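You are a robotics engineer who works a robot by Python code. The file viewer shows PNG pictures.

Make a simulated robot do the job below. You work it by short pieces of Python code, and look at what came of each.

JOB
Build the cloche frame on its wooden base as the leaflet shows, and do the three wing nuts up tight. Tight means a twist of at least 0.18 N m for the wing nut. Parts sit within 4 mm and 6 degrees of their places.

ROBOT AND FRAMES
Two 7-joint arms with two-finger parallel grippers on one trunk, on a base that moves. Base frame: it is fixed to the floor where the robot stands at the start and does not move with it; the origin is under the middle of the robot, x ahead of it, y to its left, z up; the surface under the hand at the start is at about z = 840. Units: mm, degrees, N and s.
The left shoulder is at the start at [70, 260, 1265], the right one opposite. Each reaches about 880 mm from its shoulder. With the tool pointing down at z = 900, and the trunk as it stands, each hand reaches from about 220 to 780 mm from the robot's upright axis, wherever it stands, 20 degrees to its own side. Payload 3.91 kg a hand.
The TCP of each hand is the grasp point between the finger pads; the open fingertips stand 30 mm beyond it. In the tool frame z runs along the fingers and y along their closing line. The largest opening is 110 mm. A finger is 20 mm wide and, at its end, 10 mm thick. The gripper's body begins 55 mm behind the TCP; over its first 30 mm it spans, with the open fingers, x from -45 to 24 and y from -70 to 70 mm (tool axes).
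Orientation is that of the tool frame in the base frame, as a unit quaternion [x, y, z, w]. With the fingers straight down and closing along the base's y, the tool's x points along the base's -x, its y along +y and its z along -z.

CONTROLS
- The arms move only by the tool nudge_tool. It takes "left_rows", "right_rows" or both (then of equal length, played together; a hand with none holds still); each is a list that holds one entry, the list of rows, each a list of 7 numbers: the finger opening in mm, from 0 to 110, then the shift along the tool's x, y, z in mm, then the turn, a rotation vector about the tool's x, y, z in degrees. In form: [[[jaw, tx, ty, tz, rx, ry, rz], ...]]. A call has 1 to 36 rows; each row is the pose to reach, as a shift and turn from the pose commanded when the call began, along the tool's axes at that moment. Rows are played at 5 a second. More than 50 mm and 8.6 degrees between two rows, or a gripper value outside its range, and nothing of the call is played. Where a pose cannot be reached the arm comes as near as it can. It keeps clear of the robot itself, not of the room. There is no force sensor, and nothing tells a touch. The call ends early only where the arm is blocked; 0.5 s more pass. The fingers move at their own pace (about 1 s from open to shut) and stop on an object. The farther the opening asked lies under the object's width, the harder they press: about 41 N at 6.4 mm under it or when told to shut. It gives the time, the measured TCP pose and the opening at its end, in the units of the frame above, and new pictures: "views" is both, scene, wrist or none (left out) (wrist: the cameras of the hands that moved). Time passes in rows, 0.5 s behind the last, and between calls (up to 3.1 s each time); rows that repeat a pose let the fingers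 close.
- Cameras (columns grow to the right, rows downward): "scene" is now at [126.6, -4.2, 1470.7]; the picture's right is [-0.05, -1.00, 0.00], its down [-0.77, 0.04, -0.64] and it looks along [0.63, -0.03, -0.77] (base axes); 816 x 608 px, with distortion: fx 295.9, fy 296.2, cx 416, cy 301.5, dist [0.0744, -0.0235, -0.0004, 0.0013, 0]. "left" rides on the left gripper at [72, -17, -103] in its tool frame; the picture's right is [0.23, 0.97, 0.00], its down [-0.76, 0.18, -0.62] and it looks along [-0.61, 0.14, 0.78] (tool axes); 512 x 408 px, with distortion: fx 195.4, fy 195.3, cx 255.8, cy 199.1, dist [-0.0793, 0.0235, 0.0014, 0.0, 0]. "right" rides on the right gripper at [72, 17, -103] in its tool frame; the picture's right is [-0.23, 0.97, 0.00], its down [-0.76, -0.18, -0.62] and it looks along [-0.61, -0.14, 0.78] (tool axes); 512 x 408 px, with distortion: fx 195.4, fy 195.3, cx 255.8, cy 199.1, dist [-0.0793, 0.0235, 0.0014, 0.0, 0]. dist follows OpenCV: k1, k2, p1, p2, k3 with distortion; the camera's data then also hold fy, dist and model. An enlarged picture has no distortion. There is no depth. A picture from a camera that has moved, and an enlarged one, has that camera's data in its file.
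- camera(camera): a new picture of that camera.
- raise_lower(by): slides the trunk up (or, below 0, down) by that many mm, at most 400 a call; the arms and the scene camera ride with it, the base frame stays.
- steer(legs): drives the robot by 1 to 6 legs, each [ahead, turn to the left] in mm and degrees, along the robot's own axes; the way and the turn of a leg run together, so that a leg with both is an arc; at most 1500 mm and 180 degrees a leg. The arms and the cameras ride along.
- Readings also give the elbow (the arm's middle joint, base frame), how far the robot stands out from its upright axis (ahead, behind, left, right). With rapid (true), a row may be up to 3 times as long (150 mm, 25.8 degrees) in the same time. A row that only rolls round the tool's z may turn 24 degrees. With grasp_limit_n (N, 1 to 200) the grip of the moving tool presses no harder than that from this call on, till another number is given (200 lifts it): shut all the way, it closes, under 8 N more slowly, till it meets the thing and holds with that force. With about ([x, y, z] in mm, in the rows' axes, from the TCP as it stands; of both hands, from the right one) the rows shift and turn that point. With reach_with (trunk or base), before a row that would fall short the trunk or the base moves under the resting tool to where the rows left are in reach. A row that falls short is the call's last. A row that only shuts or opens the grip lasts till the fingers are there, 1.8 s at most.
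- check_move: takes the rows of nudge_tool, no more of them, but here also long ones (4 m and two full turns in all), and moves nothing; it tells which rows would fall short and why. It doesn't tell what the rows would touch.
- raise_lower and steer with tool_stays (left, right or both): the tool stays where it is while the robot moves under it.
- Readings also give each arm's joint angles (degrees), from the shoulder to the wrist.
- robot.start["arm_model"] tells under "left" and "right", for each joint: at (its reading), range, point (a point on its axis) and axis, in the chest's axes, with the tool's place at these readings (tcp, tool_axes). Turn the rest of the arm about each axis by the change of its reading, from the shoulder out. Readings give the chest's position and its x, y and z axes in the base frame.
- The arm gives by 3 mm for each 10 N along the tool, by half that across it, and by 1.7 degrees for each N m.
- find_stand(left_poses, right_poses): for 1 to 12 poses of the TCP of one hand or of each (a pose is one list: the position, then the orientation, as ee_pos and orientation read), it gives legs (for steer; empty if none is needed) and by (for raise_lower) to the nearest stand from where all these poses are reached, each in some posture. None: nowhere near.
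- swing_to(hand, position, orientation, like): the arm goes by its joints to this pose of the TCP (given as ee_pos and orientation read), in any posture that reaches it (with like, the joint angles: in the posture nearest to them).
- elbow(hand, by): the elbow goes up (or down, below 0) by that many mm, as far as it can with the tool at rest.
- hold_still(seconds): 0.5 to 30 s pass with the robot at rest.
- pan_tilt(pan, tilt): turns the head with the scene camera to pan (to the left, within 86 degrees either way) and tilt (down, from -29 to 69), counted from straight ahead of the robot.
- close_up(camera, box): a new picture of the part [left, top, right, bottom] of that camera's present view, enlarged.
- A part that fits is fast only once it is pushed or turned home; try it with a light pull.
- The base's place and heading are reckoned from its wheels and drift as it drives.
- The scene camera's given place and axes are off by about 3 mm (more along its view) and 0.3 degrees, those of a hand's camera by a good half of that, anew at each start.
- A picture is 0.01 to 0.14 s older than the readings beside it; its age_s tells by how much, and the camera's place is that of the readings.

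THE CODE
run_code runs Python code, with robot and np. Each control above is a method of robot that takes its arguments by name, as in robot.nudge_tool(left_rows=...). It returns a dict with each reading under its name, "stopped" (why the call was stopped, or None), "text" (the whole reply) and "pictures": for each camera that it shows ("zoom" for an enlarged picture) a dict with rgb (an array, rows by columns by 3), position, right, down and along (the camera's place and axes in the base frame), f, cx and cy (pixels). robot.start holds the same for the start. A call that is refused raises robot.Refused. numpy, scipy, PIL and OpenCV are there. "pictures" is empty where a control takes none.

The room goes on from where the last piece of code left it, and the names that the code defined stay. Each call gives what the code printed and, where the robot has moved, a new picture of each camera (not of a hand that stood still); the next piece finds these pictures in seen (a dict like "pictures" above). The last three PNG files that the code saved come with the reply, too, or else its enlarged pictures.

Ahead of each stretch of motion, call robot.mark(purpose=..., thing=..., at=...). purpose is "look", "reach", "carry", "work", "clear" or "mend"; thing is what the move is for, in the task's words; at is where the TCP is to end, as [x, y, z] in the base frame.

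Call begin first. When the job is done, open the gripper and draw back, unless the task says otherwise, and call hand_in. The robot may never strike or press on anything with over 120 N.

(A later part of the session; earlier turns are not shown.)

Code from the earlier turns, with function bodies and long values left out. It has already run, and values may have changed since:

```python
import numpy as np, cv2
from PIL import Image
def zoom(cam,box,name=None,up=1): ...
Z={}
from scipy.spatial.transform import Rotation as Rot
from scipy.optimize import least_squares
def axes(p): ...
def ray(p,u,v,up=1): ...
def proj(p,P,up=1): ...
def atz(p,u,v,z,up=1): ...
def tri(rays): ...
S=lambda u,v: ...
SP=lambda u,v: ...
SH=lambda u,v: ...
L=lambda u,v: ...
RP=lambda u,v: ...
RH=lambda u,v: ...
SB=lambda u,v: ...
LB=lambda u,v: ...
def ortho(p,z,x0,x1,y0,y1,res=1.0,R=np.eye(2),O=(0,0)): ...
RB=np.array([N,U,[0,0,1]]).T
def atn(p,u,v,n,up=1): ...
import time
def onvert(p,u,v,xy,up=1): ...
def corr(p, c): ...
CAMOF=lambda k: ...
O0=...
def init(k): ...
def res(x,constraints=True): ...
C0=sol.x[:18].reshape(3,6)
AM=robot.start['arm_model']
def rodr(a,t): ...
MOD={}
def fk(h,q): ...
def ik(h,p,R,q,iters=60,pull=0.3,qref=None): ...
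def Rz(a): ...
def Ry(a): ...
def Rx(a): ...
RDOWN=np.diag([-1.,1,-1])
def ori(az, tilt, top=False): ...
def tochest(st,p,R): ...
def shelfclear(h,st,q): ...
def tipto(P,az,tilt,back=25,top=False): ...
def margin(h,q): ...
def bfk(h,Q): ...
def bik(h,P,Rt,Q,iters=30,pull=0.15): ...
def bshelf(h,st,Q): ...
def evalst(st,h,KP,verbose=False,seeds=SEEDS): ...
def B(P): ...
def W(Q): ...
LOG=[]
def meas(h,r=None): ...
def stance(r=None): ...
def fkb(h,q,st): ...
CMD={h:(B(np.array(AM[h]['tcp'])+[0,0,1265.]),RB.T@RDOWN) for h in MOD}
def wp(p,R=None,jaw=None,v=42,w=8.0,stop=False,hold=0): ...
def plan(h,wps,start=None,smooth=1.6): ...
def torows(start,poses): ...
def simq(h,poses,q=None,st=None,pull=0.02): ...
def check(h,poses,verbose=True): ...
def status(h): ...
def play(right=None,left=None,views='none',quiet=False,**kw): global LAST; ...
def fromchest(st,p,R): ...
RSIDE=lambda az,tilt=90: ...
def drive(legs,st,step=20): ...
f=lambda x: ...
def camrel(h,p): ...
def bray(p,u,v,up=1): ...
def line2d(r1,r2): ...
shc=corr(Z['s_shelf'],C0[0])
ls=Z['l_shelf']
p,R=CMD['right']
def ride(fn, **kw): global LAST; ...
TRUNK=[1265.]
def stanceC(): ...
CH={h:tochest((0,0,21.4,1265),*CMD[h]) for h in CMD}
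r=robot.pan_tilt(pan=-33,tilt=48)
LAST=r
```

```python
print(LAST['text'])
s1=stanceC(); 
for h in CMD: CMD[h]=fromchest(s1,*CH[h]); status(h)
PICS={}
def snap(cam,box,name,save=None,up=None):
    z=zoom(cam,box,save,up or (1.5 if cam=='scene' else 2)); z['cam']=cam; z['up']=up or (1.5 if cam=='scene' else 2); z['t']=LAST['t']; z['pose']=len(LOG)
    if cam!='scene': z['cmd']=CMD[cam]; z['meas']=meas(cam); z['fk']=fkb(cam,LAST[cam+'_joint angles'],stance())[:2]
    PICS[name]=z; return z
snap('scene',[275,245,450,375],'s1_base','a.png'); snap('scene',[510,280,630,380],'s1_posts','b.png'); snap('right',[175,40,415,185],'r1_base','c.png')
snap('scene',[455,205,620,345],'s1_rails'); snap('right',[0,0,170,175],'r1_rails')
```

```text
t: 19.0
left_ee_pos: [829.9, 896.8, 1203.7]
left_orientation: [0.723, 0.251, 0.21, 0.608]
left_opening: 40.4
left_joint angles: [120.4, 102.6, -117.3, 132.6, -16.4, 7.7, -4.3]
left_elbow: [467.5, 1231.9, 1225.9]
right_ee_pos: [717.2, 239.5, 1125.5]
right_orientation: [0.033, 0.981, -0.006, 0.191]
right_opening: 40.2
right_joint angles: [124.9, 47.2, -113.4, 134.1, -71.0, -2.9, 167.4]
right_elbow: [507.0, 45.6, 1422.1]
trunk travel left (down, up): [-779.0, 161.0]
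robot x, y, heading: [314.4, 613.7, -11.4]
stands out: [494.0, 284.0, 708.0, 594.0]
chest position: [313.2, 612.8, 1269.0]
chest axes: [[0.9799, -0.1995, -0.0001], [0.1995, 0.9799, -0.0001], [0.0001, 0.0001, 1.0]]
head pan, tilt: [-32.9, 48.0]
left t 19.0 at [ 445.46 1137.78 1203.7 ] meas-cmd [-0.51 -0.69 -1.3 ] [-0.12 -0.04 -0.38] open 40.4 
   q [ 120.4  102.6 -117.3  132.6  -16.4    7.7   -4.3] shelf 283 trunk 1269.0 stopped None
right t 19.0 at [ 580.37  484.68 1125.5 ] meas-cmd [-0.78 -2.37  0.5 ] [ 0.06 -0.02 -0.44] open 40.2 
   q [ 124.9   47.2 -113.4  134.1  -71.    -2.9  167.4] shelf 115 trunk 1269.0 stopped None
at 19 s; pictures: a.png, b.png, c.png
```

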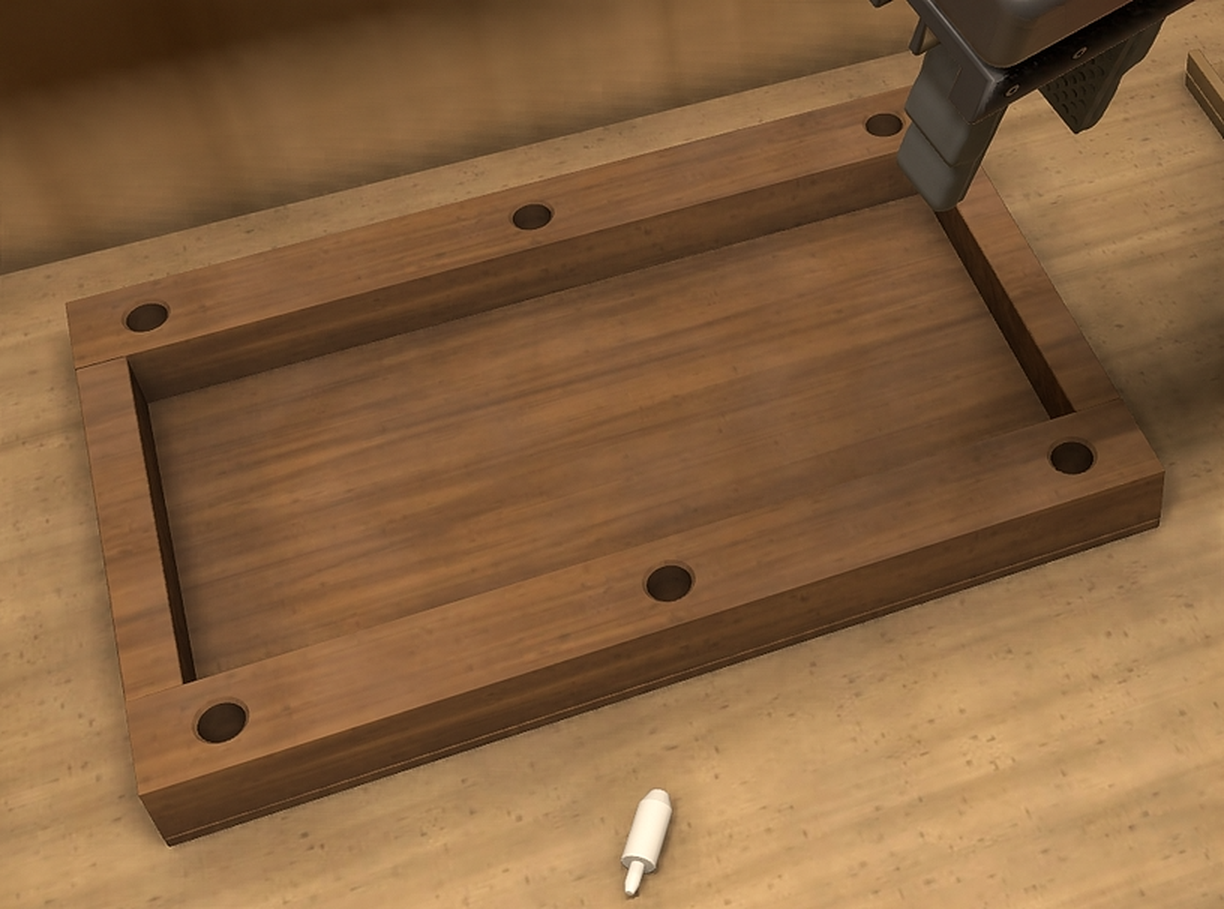

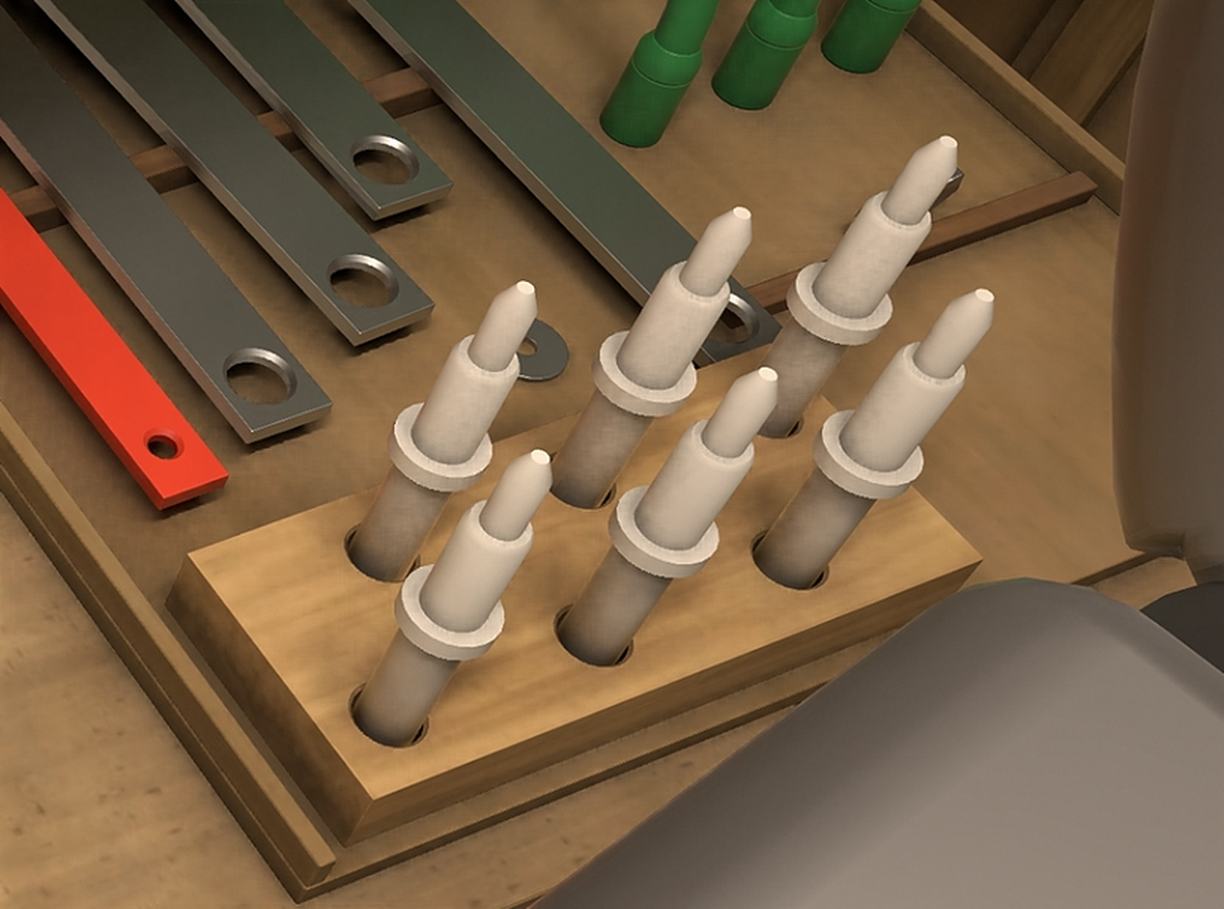

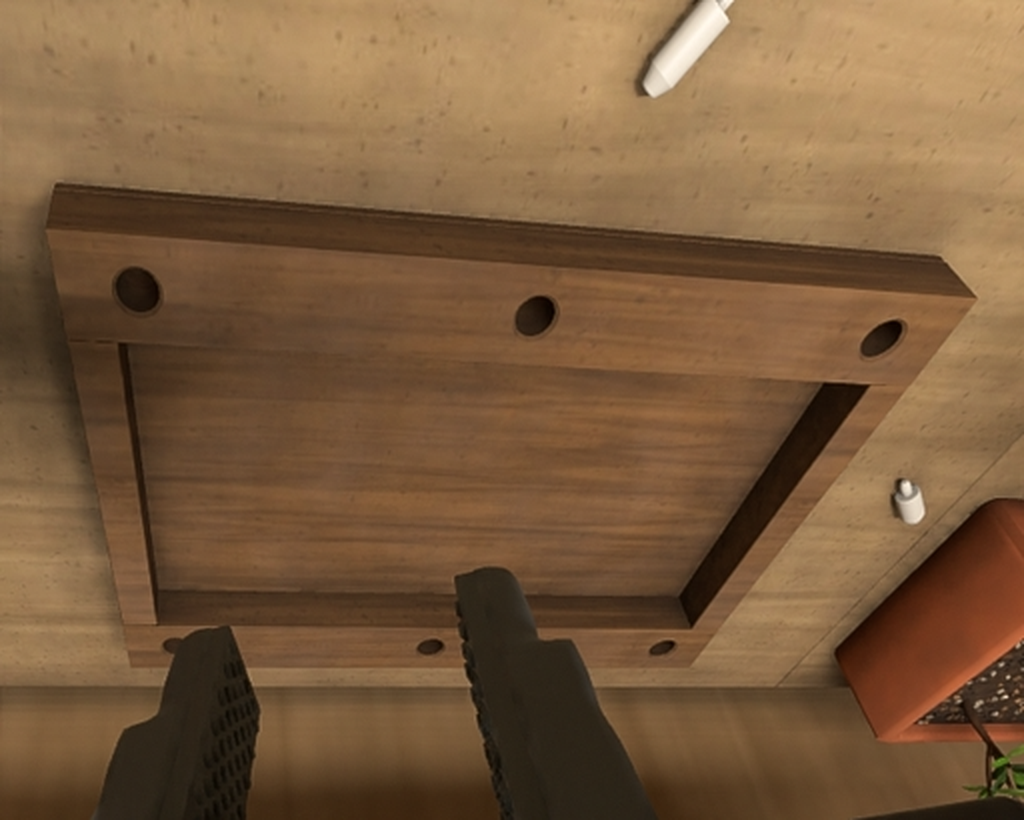

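```python
from scipy.ndimage import map_coordinates, gaussian_filter
from scipy.optimize import minimize
for h in CMD: CMD[h]=fromchest((67.9,685.2,9.88,1265),*CH[h])
for z in PICS.values():
    if z['cam']!='scene': z['cmd']=CMD[z['cam']]
def bproj(p,Q,up=1): return proj(p,W(np.atleast_2d(Q)),up)
def batz(p,u,v,z,up=1): return B(atz(p,u,v,z,up))
def patch(p,c,half,res=0.1):
    g=np.arange(-half,half+res/2,res); X,Y=np.meshgrid(-g,-g,indexing='ij')
    uv=bproj(p,np.c_[X.ravel()+c[0],Y.ravel()+c[1],np.full(X.size,c[2])]).reshape(X.shape+(2,)).astype(np.float32)
    return cv2.remap(p['rgb'],uv[...,0],uv[...,1],cv2.INTER_CUBIC)
DBG=[]
def fitcircle(p,c,r,search=3,sign=0,arc=None,res=0.1):
    c=np.array(c,float); half=r+search+2; im=patch(p,c,half,res); I=gaussian_filter(np.log(im.astype(float)+25),(2,2,0)); m=(im.shape[0]-1)/2
    a=np.radians(np.arange(0,360,5) if arc is None else np.arange(arc[0],arc[1],4)); ca,sa=np.cos(a),np.sin(a)
    def sc(x,rr):
        f=lambda q:np.stack([map_coordinates(I[...,k],[m-(x[0]+q*ca)/res,m-(x[1]+q*sa)/res],order=1) for k in range(3)],1)
        d=f(rr+0.3)-f(rr-0.3)
        d=np.linalg.norm(d,axis=1) if sign==0 else np.maximum(sign*d.sum(1),0)
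        return np.sqrt(d+1e-3).mean()
    g=np.arange(-search,search+.01,0.4); best=max(((sc((x,y),r),x,y) for x in g for y in g))
    o=minimize(lambda x:-sc(x[:2],x[2])+0.02*(x[2]-r)**2,[best[1],best[2],r],method='Nelder-Mead',options=dict(xatol=.01,fatol=1e-5,initial_simplex=np.array([best[1],best[2],r])+np.r_[np.zeros((1,3)),np.eye(3)*.25]))
    x=o.x; d=im.copy()
    for t in np.radians(np.arange(0,360,15)): cv2.circle(d,(int(round(m-(x[1]+x[2]*np.sin(t))/res)),int(round(m-(x[0]+x[2]*np.cos(t))/res))),1,(0,255,0),-1)
    DBG.append(cv2.resize(d,(200,200),interpolation=cv2.INTER_AREA))
    return c+[x[0],x[1],0],x[2],-o.fun
def showdbg(name='a.png',w=6):
    L=DBG+[np.zeros((200,200,3),np.uint8)]*(-len(DBG)%w); Image.fromarray(np.vstack([np.hstack(L[i:i+w]) for i in range(0,len(L),w)])).save(name); DBG.clear()
for pn,uvs in [('s1_base',[(1072,457),(669,583),(222,722),(884,124),(532,216),(147,317)]),('r1_base',[(138,290),(536,316),(882,339),(430,647),(663,647)])]:
    p=PICS[pn]
    for uv in uvs:
        c=batz(p,*uv,879,p['up']); print(pn,fitcircle(p,c,9.3,1.2,sign=1),fitcircle(p,batz(p,*uv,877.5,p['up']),7.8,1.2,sign=1))
showdbg()
```

```text
s1_base (array([645.34, 433.35, 879.  ]), np.float64(9.443937027480288), np.float64(0.8018917628002943)) (array([645.1 , 433.45, 877.5 ]), np.float64(8.017548604451605), np.float64(1.276402115929092))
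s1_base (array([648.22, 591.37, 879.  ]), np.float64(9.45284372028413), np.float64(0.7895155831185914)) (array([647.94, 591.38, 877.5 ]), np.float64(8.044685087586107), np.float64(1.2948823213455376))
s1_base (array([651.07, 749.22, 879.  ]), np.float64(9.457141980379967), np.float64(0.8386856515619523)) (array([650.82, 749.16, 877.5 ]), np.float64(8.031826674012759), np.float64(1.3966749599962431))
s1_base (array([852.29, 429.4 , 879.  ]), np.float64(9.432831631947423), np.float64(0.6543280395645323)) (array([852.16, 429.47, 877.5 ]), np.float64(7.960801285698862), np.float64(1.182432411210467))
s1_base (array([855.11, 587.34, 879.  ]), np.float64(9.43636263861749), np.float64(0.7079508343926605)) (array([855.  , 587.31, 877.5 ]), np.float64(7.956996283530049), np.float64(1.1799129607486747))
s1_base (array([857.9 , 745.12, 879.  ]), np.float64(9.482452286162857), np.float64(0.7647286278979571)) (array([857.77, 745.09, 877.5 ]), np.float64(7.975768766952189), np.float64(1.216603611794634))
r1_base (array([640.4, 436.2, 879. ]), np.float64(9.391046249507745), np.float64(0.696596343312551)) (array([640.01, 436.29, 877.5 ]), np.float64(8.017138479335232), np.float64(1.0217926391890422))
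r1_base (array([643.14, 595.18, 879.  ]), np.float64(9.382586875516171), np.float64(0.6873322093784328)) (array([642.74, 594.73, 877.5 ]), np.float64(7.9331473721862995), np.float64(1.116696761352822))
r1_base (array([645.67, 753.88, 879.  ]), np.float64(9.388854383571871), np.float64(0.7377900189951593)) (array([645.45, 753.52, 877.5 ]), np.float64(7.831559270816981), np.float64(1.1169797269214345))
r1_base (array([851.53, 591.32, 879.  ]), np.float64(9.31923808961912), np.float64(0.5313620837321592)) (array([850.93, 591.37, 877.5 ]), np.float64(7.798286570275096), np.float64(0.7656893997638428))
r1_base (array([852.01, 748.71, 879.  ]), np.float64(7.7490819332192205), np.float64(0.7079468112322334)) (array([853.79, 750.  , 877.5 ]), np.float64(7.6312486608673495), np.float64(0.7595606080211124))
at 19 s; pictures: a.png
```

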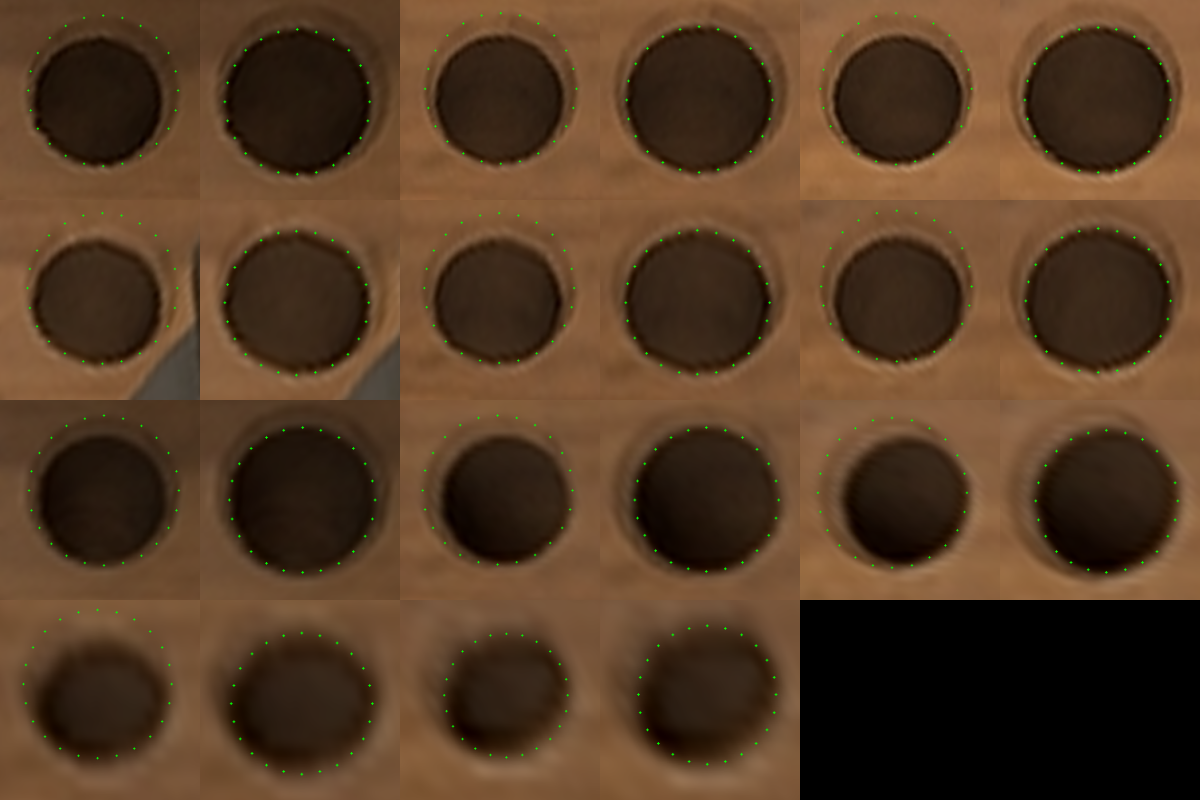

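```python
from scipy.sparse import lil_matrix
def meanpose(L,w=None):
    w=np.ones(len(L)) if w is None else np.array(w,float); return sum(a*p for a,(p,R) in zip(w,L))/w.sum(),Rot.from_matrix([R for p,R in L]).mean(weights=w).as_matrix()
NOM={}
for h,pos in(('right',(73.6,18.5,-103.6)),('left',(74.0,-15.8,-103.2))):
    s=1 if h=='right' else -1; A=np.array([[-.2272*s,.9738,0],[-.7616,-.1777*s,-.6232],[-.6069,-.1416*s,.7820]]).T; u_,_,v_=np.linalg.svd(A); NOM[h]=(np.array(pos),u_@v_)
def given(z): return B(z['position']),RB.T@axes(z)
def toolof(z):
    cp,cR=given(z); mp,mR=NOM[z['cam']]; R=cR@mR.T; return cp-R@mp,R
def basepose(z):
    if z['cam']=='scene': return given(z)
    return meanpose([toolof(z)]+[z[k] for k in('cmd','meas','fk') if k in z],None)
for k,z in Z.items():
    z['cam']={'s':'scene','p':'scene','l':'left','r':'right'}[k[0]]; z['up']=1.5 if z['cam']=='scene' else 2; z['pre']=True
    z['t']=6.7 if k in('l_shelf','r_fing','r_tray2','l_tray2') else (2. if k=='p_base' else 0.)
    if z['cam']!='scene':
        h=z['cam']
        if z['t']==0: z['cmd']=(B(np.array(AM[h]['tcp'])+[0,0,1265.]),RB.T@RDOWN); z['meas']=meas(h,robot.start)
        else: z['cmd']=LOG[0][0][h]; z['meas']=meas(h,LOG[0][1])
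    PICS[k]=z
OBS=[]
def ob(pn,lm,u,v,sig=1.2,dz=0): OBS.append((pn,lm,(u+.5)/PICS[pn]['up']-.5,(v+.5)/PICS[pn]['up']-.5,sig/PICS[pn]['up'],dz))
def obc(pn,lm,c,r,search=2,dz=0,sig=0.35,**kw):
    p=PICS[pn]; x,rr,s=fitcircle(p,c,r,search,**kw); u,v=bproj(p,x)[0]; OBS.append((pn,lm,u,v,sig,dz)); return x,rr,s
for k,o in O0.items():
    for a,u,v in o:
        if not k.startswith('h_'): ob(a,{'post_tip':'p_fr'}.get(k,k),u,v,1.5)
HN=['h_nr','h_nm','h_nl','h_fr','h_fm','h_fl']
for pn,uvs in [('s1_base',[(1072,457),(669,583),(222,722),(884,124),(532,216),(147,317)]),('r1_base',[(138,290),(536,316),(882,339),None,(430,647),(663,647)]),('s_base',[(853.5,635),(486.5,546),(144,464),(1080.5,319),(750.5,251.5)]),('l_base',[(284,313),(611.5,487)]),('p_base',[(1046,684),(851,406),(717,214)]),('r_tray2',[(820,666),(972,700)])]:
    for lm,uv in zip(HN,uvs):
        if uv: obc(pn,lm,batz(PICS[pn],*uv,877.3,PICS[pn]['up']),7.9,1.6,dz=-1.7,sign=1)
DBG.clear()
for lm,a,b in zip(['p_nl','p_fl','p_nm','p_fm','p_nr','p_fr'],[(170,208),(387,93),(467,293),(678,173),(777,382),None],[(541,456),(526,288),(767,373),(742,213),(985,295),(948,142)]):
    if a: ob('s_posts',lm,*a)
    ob('s1_posts',lm,*b)
for lm,uv in dict(red_near=(164,444),LA_near=(260,376),SA_near=(363,280),SB_near=(385,160)).items(): ob('s1_posts',lm,*uv,1.5)
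for lm,uv in dict(LB_near=(567,177),washer=(602,263),SB_near=(506,444),SA_near=(635,385),LA_near=(757,373),red_near=(842,373),LA_mid=(496,638),red_mid=(562,637),p_fr=(923,240),c_top=(816,636),c_bot=(794,602),nutB=(307,138)).items(): ob('r_tray2',lm,*uv,1.5)
ob('s_near','nutB',566,238); 
for lm,uv in dict(h3_tip=(407,387),h3_boss=(403,329),h2_tip=(561,404),h2_boss=(553,347),SA_far=(844,260),red_far=(886,382),wash2=(357,276)).items(): ob('r_fing',lm,*uv,1.5)
ob('r_hoops','h2_tip',375,698,1.5); ob('r_hoops','h2_boss',369,657,1.5); ob('r_hoops','wash2',250,703,1.5)
ob('s1_base','c_top',1164,472); ob('s1_base','c_bot',1159,524); ob('r1_base','c_top',47,228); ob('r1_base','c_bot',56,183)
ob('s1_base','d_top',140,795); ob('s1_base','d_bot',168,846); ob('r1_base','d_top',977,297); ob('r1_base','d_bot',940,255); ob('s_base','d_top',52,480); ob('s_base','d_bot',90,543)
FOBS=[('r_hoops',1,1,110.1,608,391),('r_hoops',-1,1,110.1,608,511),('r_fing',1,-1,40.2,290,254),('r_fing',-1,-1,40.2,335,385),('r_fing',1,1,40.2,622,182),('r1_base',1,-1,40.2,230,626),('r1_base',-1,-1,40.2,260,712),('r1_base',1,1,40.2,455,577),
('l_base',1,1,110.2,891,246),('l_base',-1,1,110.2,832,350),('l_base',1,-1,110.2,62,70),('l_base',-1,-1,110.2,63,203),('l_rails',1,-1,110.2,739,561),('l_rails',-1,-1,110.2,741,647)]
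CAL=dict(scene=C0[0].copy(),right=np.zeros(6),left=np.zeros(6),T=np.array([-14,-14,-1.]),fing=np.array([10,1.6]),views={},lm={})
def ap(pose,c):
    p,R=pose; return p+R@c[:3],R@Rot.from_rotvec(np.radians(c[3:])).as_matrix()
def mount(h,C=None): C=C or CAL; return ap(NOM[h],C[h])
def vkey(z): return (z['cam'],z['t'])
def toolpose(z,C=None):
    C=C or CAL
    if 'bp' not in z: z['bp']=basepose(z)
    p,R=ap(z['bp'],C['views'].get(vkey(z),np.zeros(6)))
    if z.get('pre'): A=Rz(C['T'][2]); o=np.array([700,500,0.]); p=A@(p-o)+o+[C['T'][0],C['T'][1],0]; R=A@R
    return p,R
def campose(z,C=None):
    C=C or CAL; p,R=toolpose(z,C)
    if z['cam']=='scene': return ap((p,R),C['scene'])
    mp,mR=mount(z['cam'],C); return p+R@mp,R@mR
def cal(z):
    if isinstance(z,str): z=PICS[z]
    p,R=campose(z); q=dict(z); q['position']=W(p); q['right'],q['down'],q['along']=(RB@R).T; return q
def pin(z,pose,P):
    c=(P-pose[0])@pose[1]; return c[:,:2]/c[:,2:]*z['f']+[z['cx'],z['cy']]
def cons(P):
    r=[]; rl=[k for k in P if k[:3] in('LA_','LB_','SA_','SB_')]; zm=np.mean([P[k][2] for k in rl]); r+=[(P[k][2]-zm)/0.15 for k in rl]
    r+=[(P[k][2]-P['red_mid'][2])/.15 for k in('red_near','red_far')]+[(P[k][2]-P['c_top'][2])/.05 for k in HN+['d_top']]
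    r+=list((P['c_top']-P['c_bot'])[:2]/.05)+list((P['d_top']-P['d_bot'])[:2]/.05)+[(P['c_bot'][2]-P['d_bot'][2])/.05]
    r+=[(P[k][2]-P['p_fr'][2])/.2 for k in('p_nl','p_fl','p_nm','p_fm','p_nr')]+[(P['wash2'][2]-P['washer'][2])/.1]
    d=lambda a,b:np.linalg.norm(P[a]-P[b])
    ds=np.array([d('LA_far','LA_mid'),d('LA_near','LA_mid'),d('LB_far','LB_mid'),d('LB_near','LB_mid'),d('red_far','red_mid'),d('red_near','red_mid'),d('h_nr','h_nm'),d('h_nl','h_nm'),d('h_fr','h_fm'),d('h_fl','h_fm')])
    dw=np.array([d('SA_far','SA_near'),d('SB_far','SB_near'),d('h_nr','h_fr'),d('h_nm','h_fm'),d('h_nl','h_fl')]); cons.d=(ds.mean(),dw.mean())
    return r+list((ds-ds.mean())/.1)+list((dw-dw.mean())/.1)+[(d('h_nr','h_fl')-d('h_nl','h_fr'))/.1]
def ba(verbose=True):
    by={}
    for o in OBS: by.setdefault(o[0],[]).append(o)
    lms=sorted({o[1] for o in OBS}); vs=sorted({vkey(PICS[k]) for k in by})
    for k in lms:
        if k not in CAL['lm']:
            R_=[bray(cal(o[0]),o[2],o[3]) for o in OBS if o[1]==k]
            CAL['lm'][k]=tri(R_)[0] if len(R_)>1 else R_[0][0]+R_[0][1]*(872-R_[0][0][2])/R_[0][1][2]
    def unpack(x): return dict(scene=x[:6],right=x[6:12],left=x[12:18],T=x[18:21],fing=x[21:23],views=dict(zip(vs,x[23:23+6*len(vs)].reshape(-1,6))),lm=dict(zip(lms,x[23+6*len(vs):].reshape(-1,3))))
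    x0=np.r_[CAL['scene'],CAL['right'],CAL['left'],CAL['T'],CAL['fing'],np.array([CAL['views'].get(v,np.zeros(6)) for v in vs]).ravel(),np.array([CAL['lm'][k] for k in lms]).ravel()]
    pre={k:([o[1] for o in L],np.array([o[2:] for o in L])) for k,L in by.items()}
    def res(x):
        C=unpack(x); r=[]
        for k,(ln,A) in pre.items():
            P=np.array([C['lm'][n] for n in ln]); P[:,2]+=A[:,3]; r.append(((pin(PICS[k],campose(PICS[k],C),P)-A[:,:2])/A[:,2:3]).ravel())
        for pn,sx,sy,op,u,v in FOBS:
            z=PICS[pn]; r.append((pin(z,mount(z['cam'],C),np.array([[sx*C['fing'][0],sy*(op/2+C['fing'][1]),30]]))[0]-(np.array([u,v])+.5)/z['up']+.5)/0.8)
        r+=[C['scene']/[3,3,4,.3,.3,.3],C['right']/[3,3,3,.25,.25,.25],C['left']/[3,3,3,.25,.25,.25],(C['fing']-[10,1.6])/[.5,1]]
        r+=[C['views'][v]/([.7,.7,.7,.08,.08,.08] if v[0]=='scene' else [.45,.45,.45,.09,.09,.09]) for v in vs]
        return np.r_[np.concatenate(r),cons(C['lm'])]
    s=least_squares(res,x0,loss='soft_l1',x_scale='jac',max_nfev=25); CAL.update(unpack(s.x)); r=res(s.x); i=0
    if verbose:
        print('cost',s.cost,'n',len(r),'pitch',np.array(cons.d)); [print(k,CAL[k]) for k in('scene','right','left','T','fing')]; print('mount',mount('right')[0],mount('left')[0])
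        for k,(ln,A) in pre.items():
            e=r[i:i+2*len(ln)].reshape(-1,2); i+=2*len(ln)
            for n,ee in zip(ln,e):
                if np.abs(ee).max()>2.5: print('  outlier',k,n,ee)
        print('finger res',r[i:i+2*len(FOBS)].round(1))
t0=time.time(); ba(); print(time.time()-t0)
for k,v in CAL['views'].items(): print(k,v)
for k,v in CAL['lm'].items(): print(k,v)
```

```text
cost 239.59282217266792 n 380 pitch [158.86 209.2 ]
scene [-0.54  1.16 -4.31  0.03 -0.12 -0.  ]
right [-0.72  0.94  1.08 -0.07 -0.04 -0.02]
left [-0.52  0.73  0.01  0.02 -0.01  0.04]
T [-14.14 -13.87  -0.99]
fing [10.29  1.68]
mount [  72.39   17.48 -103.35] [  73.32  -16.18 -103.65]
  outlier r_posts washer [-7.41  0.39]
  outlier s_posts washer [-2.5  10.65]
  outlier s_posts p_fr [-1.18  4.11]
  outlier s_base h_nl [-1.47  3.63]
  outlier s1_base h_nl [0.05 2.67]
  outlier s1_base h_fr [-1.59 -2.72]
  outlier s1_base h_fm [-2.57 -2.73]
  outlier s1_base h_fl [-3.12 -1.11]
  outlier r_tray2 h_nm [-0.5 -3.1]
  outlier r_tray2 washer [-3.88 -3.63]
  outlier r_tray2 nutB [1.93 3.5 ]
  outlier s1_posts p_fr [5.54 3.31]
  outlier s1_posts red_near [2.81 1.69]
  outlier s1_posts SA_near [3.25 0.66]
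  outlier s1_posts SB_near [2.88 0.13]
finger res [-12.2   3.3 -12.7   1.  -13.1   1.6 -11.2   0.8 -10.8   1.3  -9.3   0.6  -7.6   2.   -7.1   0.4  -0.9   0.9  -2.    7.5  -0.4  -0.1   0.1   5.3  -0.1  -0.8
  -0.6   3.3]
14.466006755828857
('left', 0.0) [ 0.89  0.4   0.28 -0.03  0.13 -0.01]
('right', 0.0) [ 0.05  0.12  0.17  0.06 -0.02 -0.09]
('right', 6.7) [-0.67  0.23  0.26  0.02 -0.06  0.06]
('right', 19.0) [ 0.25  0.58  0.4  -0.06  0.04  0.04]
('scene', 0.0) [-0.08  0.01 -0.14 -0.01 -0.01 -0.04]
('scene', 2.0) [ 0.08  1.12 -0.29 -0.08  0.02  0.05]
('scene', 19.0) [ 0.48  0.87 -0.85 -0.1   0.03 -0.01]
LA_far [829.54 201.74 871.69]
LA_mid [670.71 206.52 871.69]
LA_near [511.86 210.97 871.71]
LB_far [795.54  65.44 871.71]
LB_mid [636.67  69.86 871.72]
LB_near [477.72  73.54 871.73]
SA_far [737.94 164.48 871.7 ]
SA_near [528.76 160.63 871.71]
SB_far [774.39 118.29 871.72]
SB_near [565.24 123.59 871.73]
c_bot [621.95 406.7  845.79]
c_top [621.95 406.7  878.05]
d_bot [627.98 781.67 846.01]
d_top [627.98 781.67 878.05]
h1_boss [661.87  23.59 999.51]
h1_tip [ 661.85   24.24 1019.3 ]
h2_boss [665.63 -18.67 994.27]
h2_tip [ 665.71  -18.99 1014.43]
h3_boss [660.97 -65.35 997.96]
h3_tip [ 662.31  -65.15 1016.49]
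h_fl [856.86 749.77 878.04]
h_fm [854.52 590.91 878.04]
h_fr [851.56 432.04 878.04]
h_nl [647.72 753.14 878.08]
h_nm [645.35 594.41 878.07]
h_nr [642.39 435.66 878.08]
nutB [493.34 -16.66 864.4 ]
nut_far [786.23 157.41 863.39]
p_fl [447.45 223.29 986.98]
p_fm [445.81 159.04 986.98]
p_fr [442.44  94.29 987.03]
p_nl [406.64 254.06 987.05]
p_nm [405.29 189.7  986.97]
p_nr [403.35 125.15 986.97]
red_far [819.12 244.03 871.67]
red_mid [660.31 246.96 871.67]
red_near [501.6  250.45 871.63]
wash2 [813.49 -38.74 848.15]
washer [499.54 120.72 848.18]
at 19 s; pictures: none, as the robot has not moved
```

```python
OBS[:]=[o for o in OBS if o[1] not in('h2_tip','h2_boss','wash2') and not o[1].startswith('h_')]
for k in('h2_tip','h2_boss','wash2'): CAL['lm'].pop(k)
def obp(pn,lm,r,dz=0,search=1.5,**kw):
    # observe landmark by a circle fit round its predicted place
    z=PICS[pn]; p=cal(z); x,rr,s=fitcircle(p,CAL['lm'][lm]+[0,0,dz],r,search,**{k:v for k,v in kw.items() if k!='sig'}); u,v=bproj(p,x)[0]; OBS.append((pn,lm,u,v,kw.get('sig',0.4),dz)); return x-CAL['lm'][lm]-[0,0,dz],rr,s
for pn,L_ in [('s1_base',HN),('r1_base',['h_nr','h_nm','h_nl','h_fm']),('s_base',HN[:5]),('l_base',HN[:2]),('p_base',HN[:3])]:
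    for lm in L_: print(pn,lm,*obp(pn,lm,9.45,search=0.8,sign=1))
showdbg()
import inspect
_cons=cons
def cons(P):
    P=dict(P); P['wash2']=P['washer']; r=_cons(P); return r
FOBS=[f for f in FOBS if f[1]==1 or f[0][0]=='r']*3
ba()
for k,v in CAL['views'].items(): print(k,v)
```

```text
s1_base h_nr [0.3  0.06 0.  ] 9.476921014398624 0.800601526589226
s1_base h_nm [0.22 0.02 0.  ] 9.503729201449087 0.7887526721128014
s1_base h_nl [ 0.68 -0.05  0.  ] 9.516966998758464 0.8383674196256962
s1_base h_fr [-1.09  0.01  0.  ] 9.494684254512094 0.6531248615144083
s1_base h_fm [-1.18 -0.25  0.  ] 9.486274049539034 0.7064590525786131
s1_base h_fl [-0.67 -0.56  0.  ] 9.526639615277688 0.7640524818609983
r1_base h_nr [ 0.68 -0.67  0.  ] 9.432642586698996 0.6956283753808805
r1_base h_nm [0.35 0.02 0.  ] 9.419352962861955 0.6864246087359998
r1_base h_nl [0.36 0.4  0.  ] 9.418440280972323 0.7368672387260954
r1_base h_fm [ 0.65 -0.17  0.  ] 9.536188079536393 0.532681551545796
s_base h_nr [0.39 0.5  0.  ] 9.486819210758913 0.9098603162914487
s_base h_nm [0.34 0.39 0.  ] 9.46828603637301 0.8876354465687868
s_base h_nl [0.9  0.15 0.  ] 9.495655320439958 0.8677929311183793
s_base h_fr [-0.33  0.16  0.  ] 9.459404797794576 0.7621199717441921
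s_base h_fm [-0.62 -0.03  0.  ] 9.417901068060427 0.7211217418706278
l_base h_nr [0.5  0.08 0.  ] 9.400662251202053 0.7430262509510246
l_base h_nm [ 0.38 -0.    0.  ] 9.352330656146083 0.7148481985348817
p_base h_nr [-0.24  0.04  0.  ] 9.47268111365212 0.8676281309363163
p_base h_nm [-0.1   0.06  0.  ] 9.463120583314318 0.7930682074993047
p_base h_nl [0.59 0.1  0.  ] 9.484493522629252 0.744605887631002
cost 35.952155336798164 n 400 pitch [159.83 209.7 ]
scene [ 0.04  1.6  -5.24  0.01 -0.03  0.12]
right [-2.88  0.73  5.07  0.01 -0.14  0.12]
left [-0.73  0.4   2.25 -0.02 -0.02  0.19]
T [-14.25 -17.76  -0.88]
fing [10.03  0.88]
mount [  70.62   14.85 -100.08] [  72.16  -16.12 -101.69]
  outlier r_tray2 c_top [3.14 1.39]
finger res [ 0.3  0.8 -0.9 -1.  -0.5  0.4  0.7 -0.2 -0.  -0.1 -0.7 -0.3  0.5  1.3  0.2 -0.6 -0.   0.  -0.1  0.3  0.2 -0.5  0.3  0.8 -0.9 -1.  -0.5  0.4  0.7 -0.2 -0.
 -0.1 -0.7 -0.3  0.5  1.3  0.2 -0.6 -0.   0.  -0.1  0.3  0.2 -0.5  0.3  0.8 -0.9 -1.  -0.5  0.4  0.7 -0.2 -0.  -0.1 -0.7 -0.3  0.5  1.3  0.2 -0.6 -0.   0.
 -0.1  0.3  0.2 -0.5]
('left', 0.0) [ 0.02  0.09  0.02 -0.01  0.    0.01]
('right', 0.0) [-0.17  0.11 -0.02  0.03  0.01  0.  ]
('right', 6.7) [ 0.07 -0.02  0.03 -0.02 -0.04  0.01]
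('right', 19.0) [ 0.02  0.08 -0.13 -0.01  0.02  0.05]
('scene', 0.0) [-0.    0.12 -0.09  0.02 -0.03  0.02]
('scene', 2.0) [-0.    0.15 -0.06 -0.02  0.    0.03]
('scene', 19.0) [ 0.01 -0.17  0.05  0.01  0.01 -0.04]
at 19 s; pictures: a.png
```

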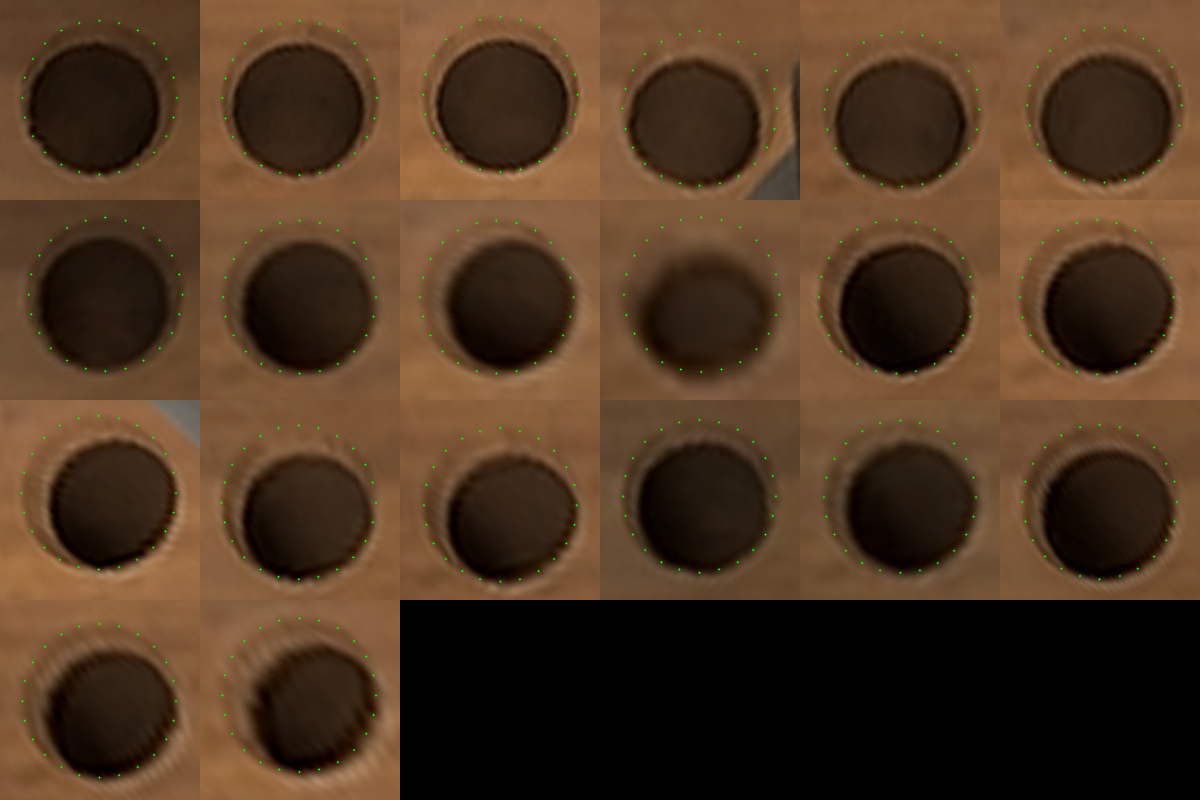

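```python
def cons(P):
    P=dict(P); P['wash2']=P['washer']; r=_cons(P); return r+[(cons.d[0]-160)/.2,(cons.d[1]-210)/.25]
ba()
for k,v in CAL['lm'].items(): print(k,v)
LM=CAL['lm']
def bvert(p,u,v,xy,up):
    o,d=bray(p,u,v,up); t=((np.array(xy[:2])-o[:2])@d[:2])/(d[:2]@d[:2]); return o+t*d
sp=cal('s_posts'); s1=cal('s1_posts')
for z in np.arange(922,929,1.): 
    a=fitcircle(sp,[*LM['p_nr'][:2],z],11.5,1.5,arc=(90,270)); b=fitcircle(s1,[*LM['p_nr'][:2],z],11.5,1.5,arc=(40,220)); print(z,a[0]-LM['p_nr'],round(a[1],1),b[0]-LM['p_nr'],round(b[1],1))
showdbg()
print('block corner',tri([bray(sp,130,540,1.5),bray(s1,372,798,1.5)]),tri([bray(sp,958,797,1.5),bray(s1,981,560,1.5)]),tri([bray(sp,146,594,1.5),bray(s1,352,842,1.5)]))
print('tray corner',tri([bray(sp,80,612,1.5),bray(s1,302,903,1.5)]))
print('shoulder',bvert(sp,775,458,LM['p_nr'],1.5))
```

```text
cost 35.780423192162615 n 402 pitch [160.01 209.96]
scene [ 0.    1.67 -5.51  0.01 -0.04  0.12]
right [-2.78  0.67  5.13 -0.01 -0.17  0.1 ]
left [-0.79  0.33  2.3  -0.05 -0.    0.19]
T [-14.27 -18.06  -0.88]
fing [10.03  0.87]
mount [  70.61   14.94 -100.  ] [  72.18  -16.18 -101.6 ]
  outlier r_tray2 c_top [3.22 1.46]
finger res [ 0.4  0.9 -0.8 -1.  -0.5  0.3  0.7 -0.3 -0.1 -0.1 -0.7 -0.3  0.5  1.3  0.2 -0.6 -0.   0.  -0.1  0.3  0.1 -0.5  0.4  0.9 -0.8 -1.  -0.5  0.3  0.7 -0.3 -0.1
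 -0.1 -0.7 -0.3  0.5  1.3  0.2 -0.6 -0.   0.  -0.1  0.3  0.1 -0.5  0.4  0.9 -0.8 -1.  -0.5  0.3  0.7 -0.3 -0.1 -0.1 -0.7 -0.3  0.5  1.3  0.2 -0.6 -0.   0.
 -0.1  0.3  0.1 -0.5]
LA_far [835.25 196.49 866.81]
LA_mid [675.32 201.55 866.79]
LA_near [515.38 206.03 866.81]
LB_far [800.7   59.12 866.81]
LB_mid [640.76  63.84 866.8 ]
LB_near [480.81  67.9  866.81]
SA_far [742.94 159.05 866.82]
SA_near [533.01 155.47 866.78]
SB_far [779.42 112.35 866.83]
SB_near [569.53 118.03 866.81]
c_bot [626.45 403.46 841.1 ]
c_top [626.45 403.46 874.41]
d_bot [633.39 781.88 841.09]
d_top [633.39 781.88 874.41]
h1_boss [667.35  17.18 994.6 ]
h1_tip [ 667.22   17.85 1014.82]
h3_boss [663.19 -72.19 996.31]
h3_tip [ 664.27  -72.01 1015.03]
h_fl [863.41 748.37 874.41]
h_fm [860.24 588.4  874.41]
h_fr [857.01 428.43 874.41]
h_nl [653.5  752.59 874.42]
h_nm [650.34 592.61 874.42]
h_nr [647.1  432.62 874.42]
nutB [496.85 -23.2  859.06]
nut_far [792.69 151.86 857.87]
p_fl [449.86 218.42 983.78]
p_fm [448.04 153.64 983.79]
p_fr [446.35  88.55 983.77]
p_nl [408.78 249.51 983.82]
p_nm [407.18 184.58 983.72]
p_nr [405.14 119.54 983.77]
red_far [826.27 239.68 866.28]
red_mid [666.29 242.64 866.29]
red_near [506.33 245.87 866.31]
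washer [502.84 114.66 850.65]
922.0 [  0.78   0.39 -61.77] 12.0 [  0.68  -1.57 -61.77] 12.0
923.0 [  0.2    0.22 -60.77] 11.9 [  0.3   -0.6  -60.77] 12.0
924.0 [ -0.34   0.07 -59.77] 11.9 [ -0.1    0.39 -59.77] 12.0
925.0 [ -0.88  -0.1  -58.77] 11.9 [ -0.49   1.35 -58.77] 11.9
926.0 [ -1.48  -0.25 -57.77] 11.9 [ -1.68   0.01 -57.77] 10.2
927.0 [  1.35   1.43 -56.77] 11.4 [  0.38  -0.13 -56.77] 11.4
928.0 [ -0.04   0.91 -55.77] 10.6 [ -0.1    1.06 -55.77] 11.2
block corner (array([390.56, 268.71, 872.87]), array([0.32, 0.32])) (array([385.17,  71.42, 872.52]), array([0.08, 0.08])) (array([389.36, 267.59, 851.19]), array([0.6, 0.6]))
tray corner (array([384.12, 284.2 , 841.53]), array([0.06, 0.06]))
shoulder [405.12 119.62 956.18]
at 19 s; pictures: a.png
```

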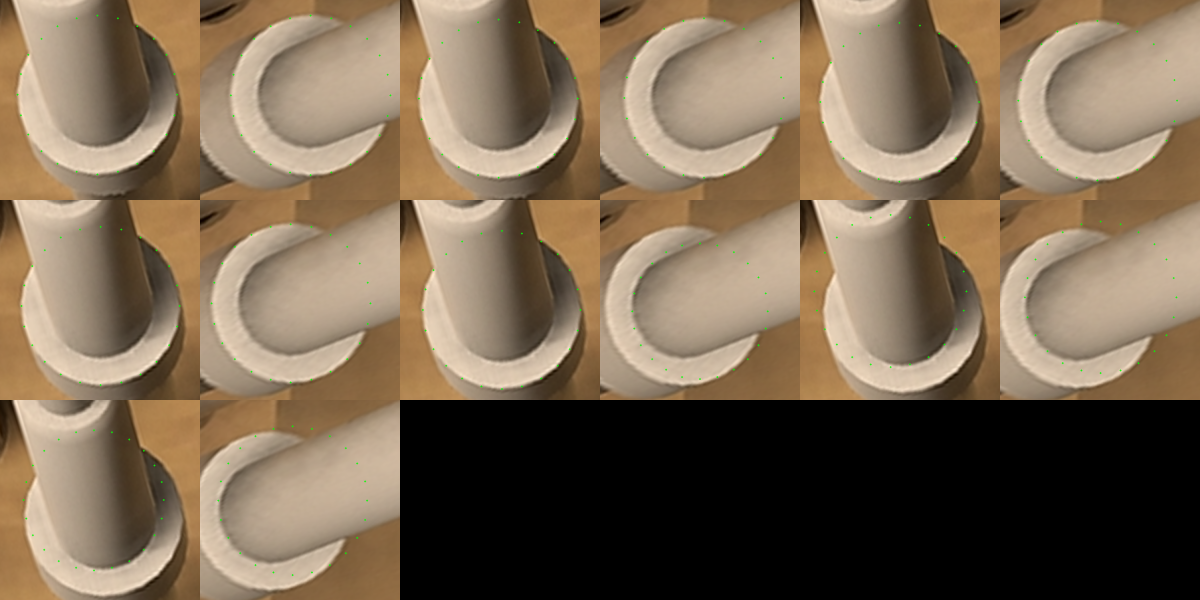

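```python
shc=cal('s_shelf'); ls=cal('l_shelf'); A1=Rz(1.16)
def l2(r1,r2):
    f=lambda r:(A1@(r[0]-[700,500,0])+[700,500,0],A1@r[1]); return line2d(f(r1),f(r2))
print(l2(bray(shc,600,253,1.5),bray(ls,686,0,2)),l2(bray(shc,600,253,1.5),bray(ls,263,816,2)),l2(bray(shc,600,284,1.5),bray(ls,638,0,2)),l2(bray(shc,600,298,1.5),bray(ls,598,0,2)))
AZ0=-1.16; SH=dict(n=693.,z0=1299.,z1=1327.)
def spheres(h,Q):
    p,R,pts,axs=bfk(h,Q); sg=-1 if h=='left' else 1
    S=[(pts[:,3],70),(pts[:,4]+30*axs[:,4],50),(pts[:,4]-30*axs[:,4],50),(pts[:,5]+15*axs[:,5],47),(pts[:,5]-15*axs[:,5],47),((pts[:,3]+pts[:,4])/2,58),(pts[:,6],45)]
    return S+[(p+R@np.array([84,19*sg,-118]),26)]+[(p+R@np.array([x,y,zz]),8) for x in(-40,20) for y in(-66,66) for zz in(-60,-112)]
def bshelf(h,st,Q):
    n,u,hd,z=st; A=Rz(hd); o=np.array([n,u,z]); best=np.full(len(Q),1e9)
    for c,r in spheres(h,Q):
        c=c@A.T+o; nn=c[:,0]-0.0202*(c[:,1]-500); dn=np.maximum(SH['n']-nn,0); dz=np.maximum(np.maximum(SH['z0']-c[:,2],c[:,2]-SH['z1']),0); best=np.minimum(best,np.minimum(np.hypot(dn,dz),946-nn)-r)
    return best
def gp(G,az,tilt,s=17,top=False):
    R=ori(az,tilt,top); return np.array(G,float)-R[:,2]*s,R
def margins(h,Q): m=MOD[h]; return np.minimum(Q-m['lo'],m['hi']-Q).min(0)
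UPZ=np.array([0,0,1.])
def simseq(h,wps,q=None,start=None,st=None):
    P=plan(h,wps,start); Q,E,S=simq(h,P,q,st); return P,Q,E,S
for pn,hn in [('p_nl','h_fl'),('p_fr','h_nr')]:
  for az in(-50,-25,0,25,50):
    p,R=gp([*LM[pn][:2],941.5],az,38); p2,R2=gp([*LM[hn][:2],990],50,38)
    P,Q,E,S=simseq('right',[wp(p-R[:,2]*60+UPZ*25,R),wp(p,R,stop=True),wp(p+UPZ*45,stop=True)]); P2,Q2,E2,S2=simseq('right',[wp(p2,R2),wp(p2-UPZ*52)],Q[-1],P[-1][:2])
    print(pn,az,'err %.0f %.0f'%(E.max(),E2.max()),'marg',margins('right',Q).round(),'q',Q[-3].round(),'|',Q2[-1].round(),'shelf %.0f'%S2.min())
```

```text
[ 693.76 1327.96] [ 690.94 1328.66] [ 696.3  1312.57] [ 710.55 1301.65]
p_nl -50 err 821 121 marg [ 1.  0.  0.  0. 13.  0.  0.] q [  74.   87. -139.  144.   32.  -98.  112.] | [ 58. -21.  27.  44.  18. -68. -66.] shelf 38
p_nl -25 err 167 362 marg [15. 24.  0.  0.  0. 42.  0.] q [  80.  105. -133.  144.   -2.  -71.  110.] | [-66. 147.  44.  73. -12.   2. 121.] shelf -50
p_nl 0 err 162 73 marg [10. 22.  0.  0.  0. 74.  0.] q [  68.  113. -125.  144.    5.  -41.   82.] | [ 77.   5. -77.  31. -48.  -4.  67.] shelf 30
p_nl 25 err 92 0 marg [11. 19.  0.  0.  7. 98.  5.] q [  53.  115. -111.  137.    1.  -14.   69.] | [ 77.   5. -75.  30. -49.  -5.  65.] shelf 30
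p_nl 50 err 39 0 marg [ 21.  18.   9.   0.   5. 100.   7.] q [ 122.  129. -119.  127.  -69.    6.   52.] | [  87.    6. -118.   42.  -28.   14.  102.] shelf 16
p_fr -50 err 96 0 marg [16. 10.  0.  0.  0. 64.  0.] q [-37. 125. -45. 130.   3. -50. 171.] | [-61. 131.  10. 114.   7.  -7.  96.] shelf 109
p_fr -25 err 62 0 marg [15. 23.  0.  0.  0. 81.  0.] q [  62.  115. -106.  126.  -14.  -34.  115.] | [ 62.  70. -77. 113. -43. -11.  82.] shelf 113
p_fr 0 err 34 0 marg [ 15.  14.   2.   0.   0. 102.   5.] q [ 118.  132. -115.  116.  -56.  -13.   79.] | [  97.   67. -125.  113.  -24.   -9.   87.] shelf 112
p_fr 25 err 6 0 marg [ 33.  19.  26.   0.   1. 105.   6.] q [ 120.  127. -113.  103.  -65.    6.   52.] | [  98.   67. -126.  113.  -23.   -8.   87.] shelf 112
p_fr 50 err 0 0 marg [40. 29. 32.  3.  3. 87.  7.] q [ 110.  115. -115.   89.  -65.   26.   28.] | [  94.   68. -121.  113.  -26.   -9.   87.] shelf 111
at 19 s; pictures: none, as the robot has not moved
```

```python
TP=40
def post_reach(pn,az,tilt=TP):
    p,R=gp([*LM[pn][:2],941.2],az,tilt)
    return [wp([p[0]+150,p[1]+60,1040],R,34),wp(p+[25,-8,85],R),wp(p-R[:,2]*22+UPZ*20,R,v=25)],p,R
def post_carry(p,R,hn,azp,tilt=TP):
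    p2,R2=gp([*LM[hn][:2],941.2+38],azp,tilt)
    return [wp(p+UPZ*42,R,v=20),wp(p+[110,5,62],R),wp([p2[0]-20,p2[1]-45,p2[2]+22],R2),wp(p2,R2,v=25)],p2,R2
order=[('p_fr','h_fl',52),('p_nr','h_fm',50),('p_fm','h_fr',45),('p_nm','h_nl',60),('p_fl','h_nm',60),('p_nl','h_nr',60)]
for zt in(1269,1330,1390):
  for az in(55,75):
    st=stance()[:3]+(zt,); q=np.array(LAST['right_joint angles']); s=(CMD['right'][0]+UPZ*(zt-1269),CMD['right'][1]); print('trunk',zt,'az',az)
    for pn,hn,azp in order:
        w,p,R=post_reach(pn,az); w2,p2,R2=post_carry(p,R,hn,azp)
        P,Q,E,S=simseq('right',w+[wp(p,stop=True)]+w2+[wp(p2-UPZ*42,stop=True),wp(p2-UPZ*42-R2[:,2]*30+UPZ*60)],q,s,st); q=Q[-1]; s=P[-1][:2]
        print('  ',pn,len(P),'err %.0f'%E.max(),'marg',margins('right',Q).round(),'shelf %.0f'%S.min(),Q[-4].round())
```

```text
trunk 1269 az 55
   p_fr 47 err 0 marg [45. 31. 30.  9.  5. 81.  9.] shelf 7 [  84.    9. -105.   44.  -34.   10.   91.]
   p_nr 49 err 0 marg [77. 28. 35. 34. 21. 80. 77.] shelf 8 [ 82.  31. -98.  61. -37.   6.  82.]
   p_fm 41 err 0 marg [81. 32. 36. 39. 27. 84. 86.] shelf 9 [ 81.  46. -94.  62. -39.  12.  75.]
   p_nm 42 err 0 marg [82. 26. 35. 15. 33. 87. 61.] shelf 10 [ 79.  27. -95. 102. -42. -24. 102.]
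   p_fl 41 err 0 marg [83. 32. 37. 21. 33. 92. 61.] shelf 55 [ 76.  51. -92. 112. -40. -16.  89.]
   p_nl 33 err 0 marg [85. 27. 34. 16. 35. 95. 75.] shelf 70 [ 75.  71. -93. 109. -37.   1.  74.]
trunk 1269 az 75
   p_fr 47 err 7 marg [42. 31. 16. 10.  0. 64. 10.] shelf 9 [ 81.   9. -93.  41. -41.   5.  80.]
   p_nr 49 err 0 marg [84. 38. 41. 42.  8. 71. 86.] shelf 8 [ 78.  31. -86.  59. -44.   2.  75.]
   p_fm 41 err 0 marg [86. 42. 42. 49. 11. 74. 93.] shelf 7 [ 76.  46. -83.  60. -45.   9.  69.]
   p_nm 42 err 0 marg [87. 35. 43. 19. 22. 76. 62.] shelf 6 [ 75.  27. -88. 101. -47. -26.  99.]
   p_fl 41 err 0 marg [87. 40. 45. 24. 23. 80. 63.] shelf 54 [ 72.  51. -86. 112. -43. -17.  88.]
   p_nl 33 err 0 marg [89. 35. 42. 23. 28. 83. 76.] shelf 69 [ 71.  71. -87. 109. -39.   0.  73.]
trunk 1330 az 55
   p_fr 47 err 0 marg [46. 25. 15.  9. 14. 77.  9.] shelf 0 [  78.    5. -109.   33.  -28.   14.   89.]
   p_nr 49 err 0 marg [84. 32. 22. 37. 41. 79. 80.] shelf 2 [  77.   28. -100.   54.  -31.    8.   80.]
   p_fm 41 err 0 marg [87. 37. 26. 43. 44. 84. 89.] shelf 9 [ 74.  43. -95.  55. -33.  14.  72.]
   p_nm 42 err 0 marg [89. 32. 26. 19. 38. 88. 70.] shelf 9 [ 71.  26. -94.  96. -37. -26.  92.]
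   p_fl 41 err 0 marg [92. 38. 34. 24. 38. 90. 70.] shelf 56 [ 66.  49. -90. 107. -35. -18.  80.]
   p_nl 33 err 0 marg [97. 34. 30. 20. 41. 99. 83.] shelf 72 [ 63.  68. -88. 104. -32.  -1.  67.]
trunk 1330 az 75
   p_fr 47 err 0 marg [46. 25. 13. 10.  6. 62. 10.] shelf 4 [  76.    4. -100.   31.  -33.   11.   81.]
   p_nr 49 err 0 marg [88. 40. 28. 45. 23. 69. 87.] shelf 5 [ 74.  28. -92.  53. -36.   6.  74.]
   p_fm 41 err 0 marg [90. 46. 34. 50. 26. 73. 94.] shelf 6 [ 72.  43. -88.  54. -37.  12.  68.]
   p_nm 42 err 0 marg [93. 39. 35. 23. 34. 77. 71.] shelf 6 [ 69.  26. -90.  96. -39. -27.  90.]
   p_fl 41 err 0 marg [95. 44. 41. 28. 33. 81. 72.] shelf 56 [ 64.  49. -87. 106. -36. -18.  80.]
   p_nl 33 err 0 marg [98. 40. 39. 27. 39. 86. 85.] shelf 71 [ 62.  68. -87. 104. -32.  -1.  67.]
trunk 1390 az 55
   p_fr 48 err 9 marg [46. 16.  2.  4. 14. 72.  9.] shelf -3 [  70.   -5. -144.   10.   -2.   31.  120.]
   p_nr 49 err 0 marg [82. 35.  2. 38. 52. 79. 72.] shelf -3 [  73.   23. -107.   44.  -22.   14.   81.]
   p_fm 41 err 0 marg [90. 44. 18. 40. 52. 84. 88.] shelf 9 [ 69.  38. -99.  45. -25.  19.  72.]
   p_nm 42 err 0 marg [94. 40. 21. 26. 44. 88. 79.] shelf 9 [ 64.  25. -94.  89. -30. -25.  83.]
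   p_fl 41 err 0 marg [100.  45.  35.  30.  44.  88.  80.] shelf 62 [ 58.  47. -89.  99. -28. -17.  72.]
   p_nl 33 err 0 marg [106.  42.  35.  26.  47.  97.  92.] shelf 77 [ 53.  64. -85.  96. -27.   0.  61.]
trunk 1390 az 75
   p_fr 48 err 32 marg [46. 15.  2.  0. 14. 57. 10.] shelf -3 [  70.   -5. -144.   10.   -2.   31.  120.]
   p_nr 49 err 0 marg [77. 35.  5. 37. 31. 67. 72.] shelf -3 [  72.   23. -103.   43.  -24.   13.   78.]
   p_fm 41 err 0 marg [90. 50. 23. 39. 40. 70. 91.] shelf 8 [ 68.  38. -95.  44. -28.  18.  69.]
   p_nm 42 err 0 marg [96. 45. 28. 29. 43. 78. 80.] shelf 7 [ 63.  25. -93.  89. -30. -25.  82.]
   p_fl 41 err 0 marg [101.  50.  40.  34.  43.  81.  81.] shelf 61 [ 58.  47. -88.  99. -29. -17.  72.]
   p_nl 33 err 0 marg [106.  46.  40.  32.  47.  88.  93.] shelf 75 [ 54.  64. -86.  96. -26.   0.  61.]
at 19 s; pictures: none, as the robot has not moved
```

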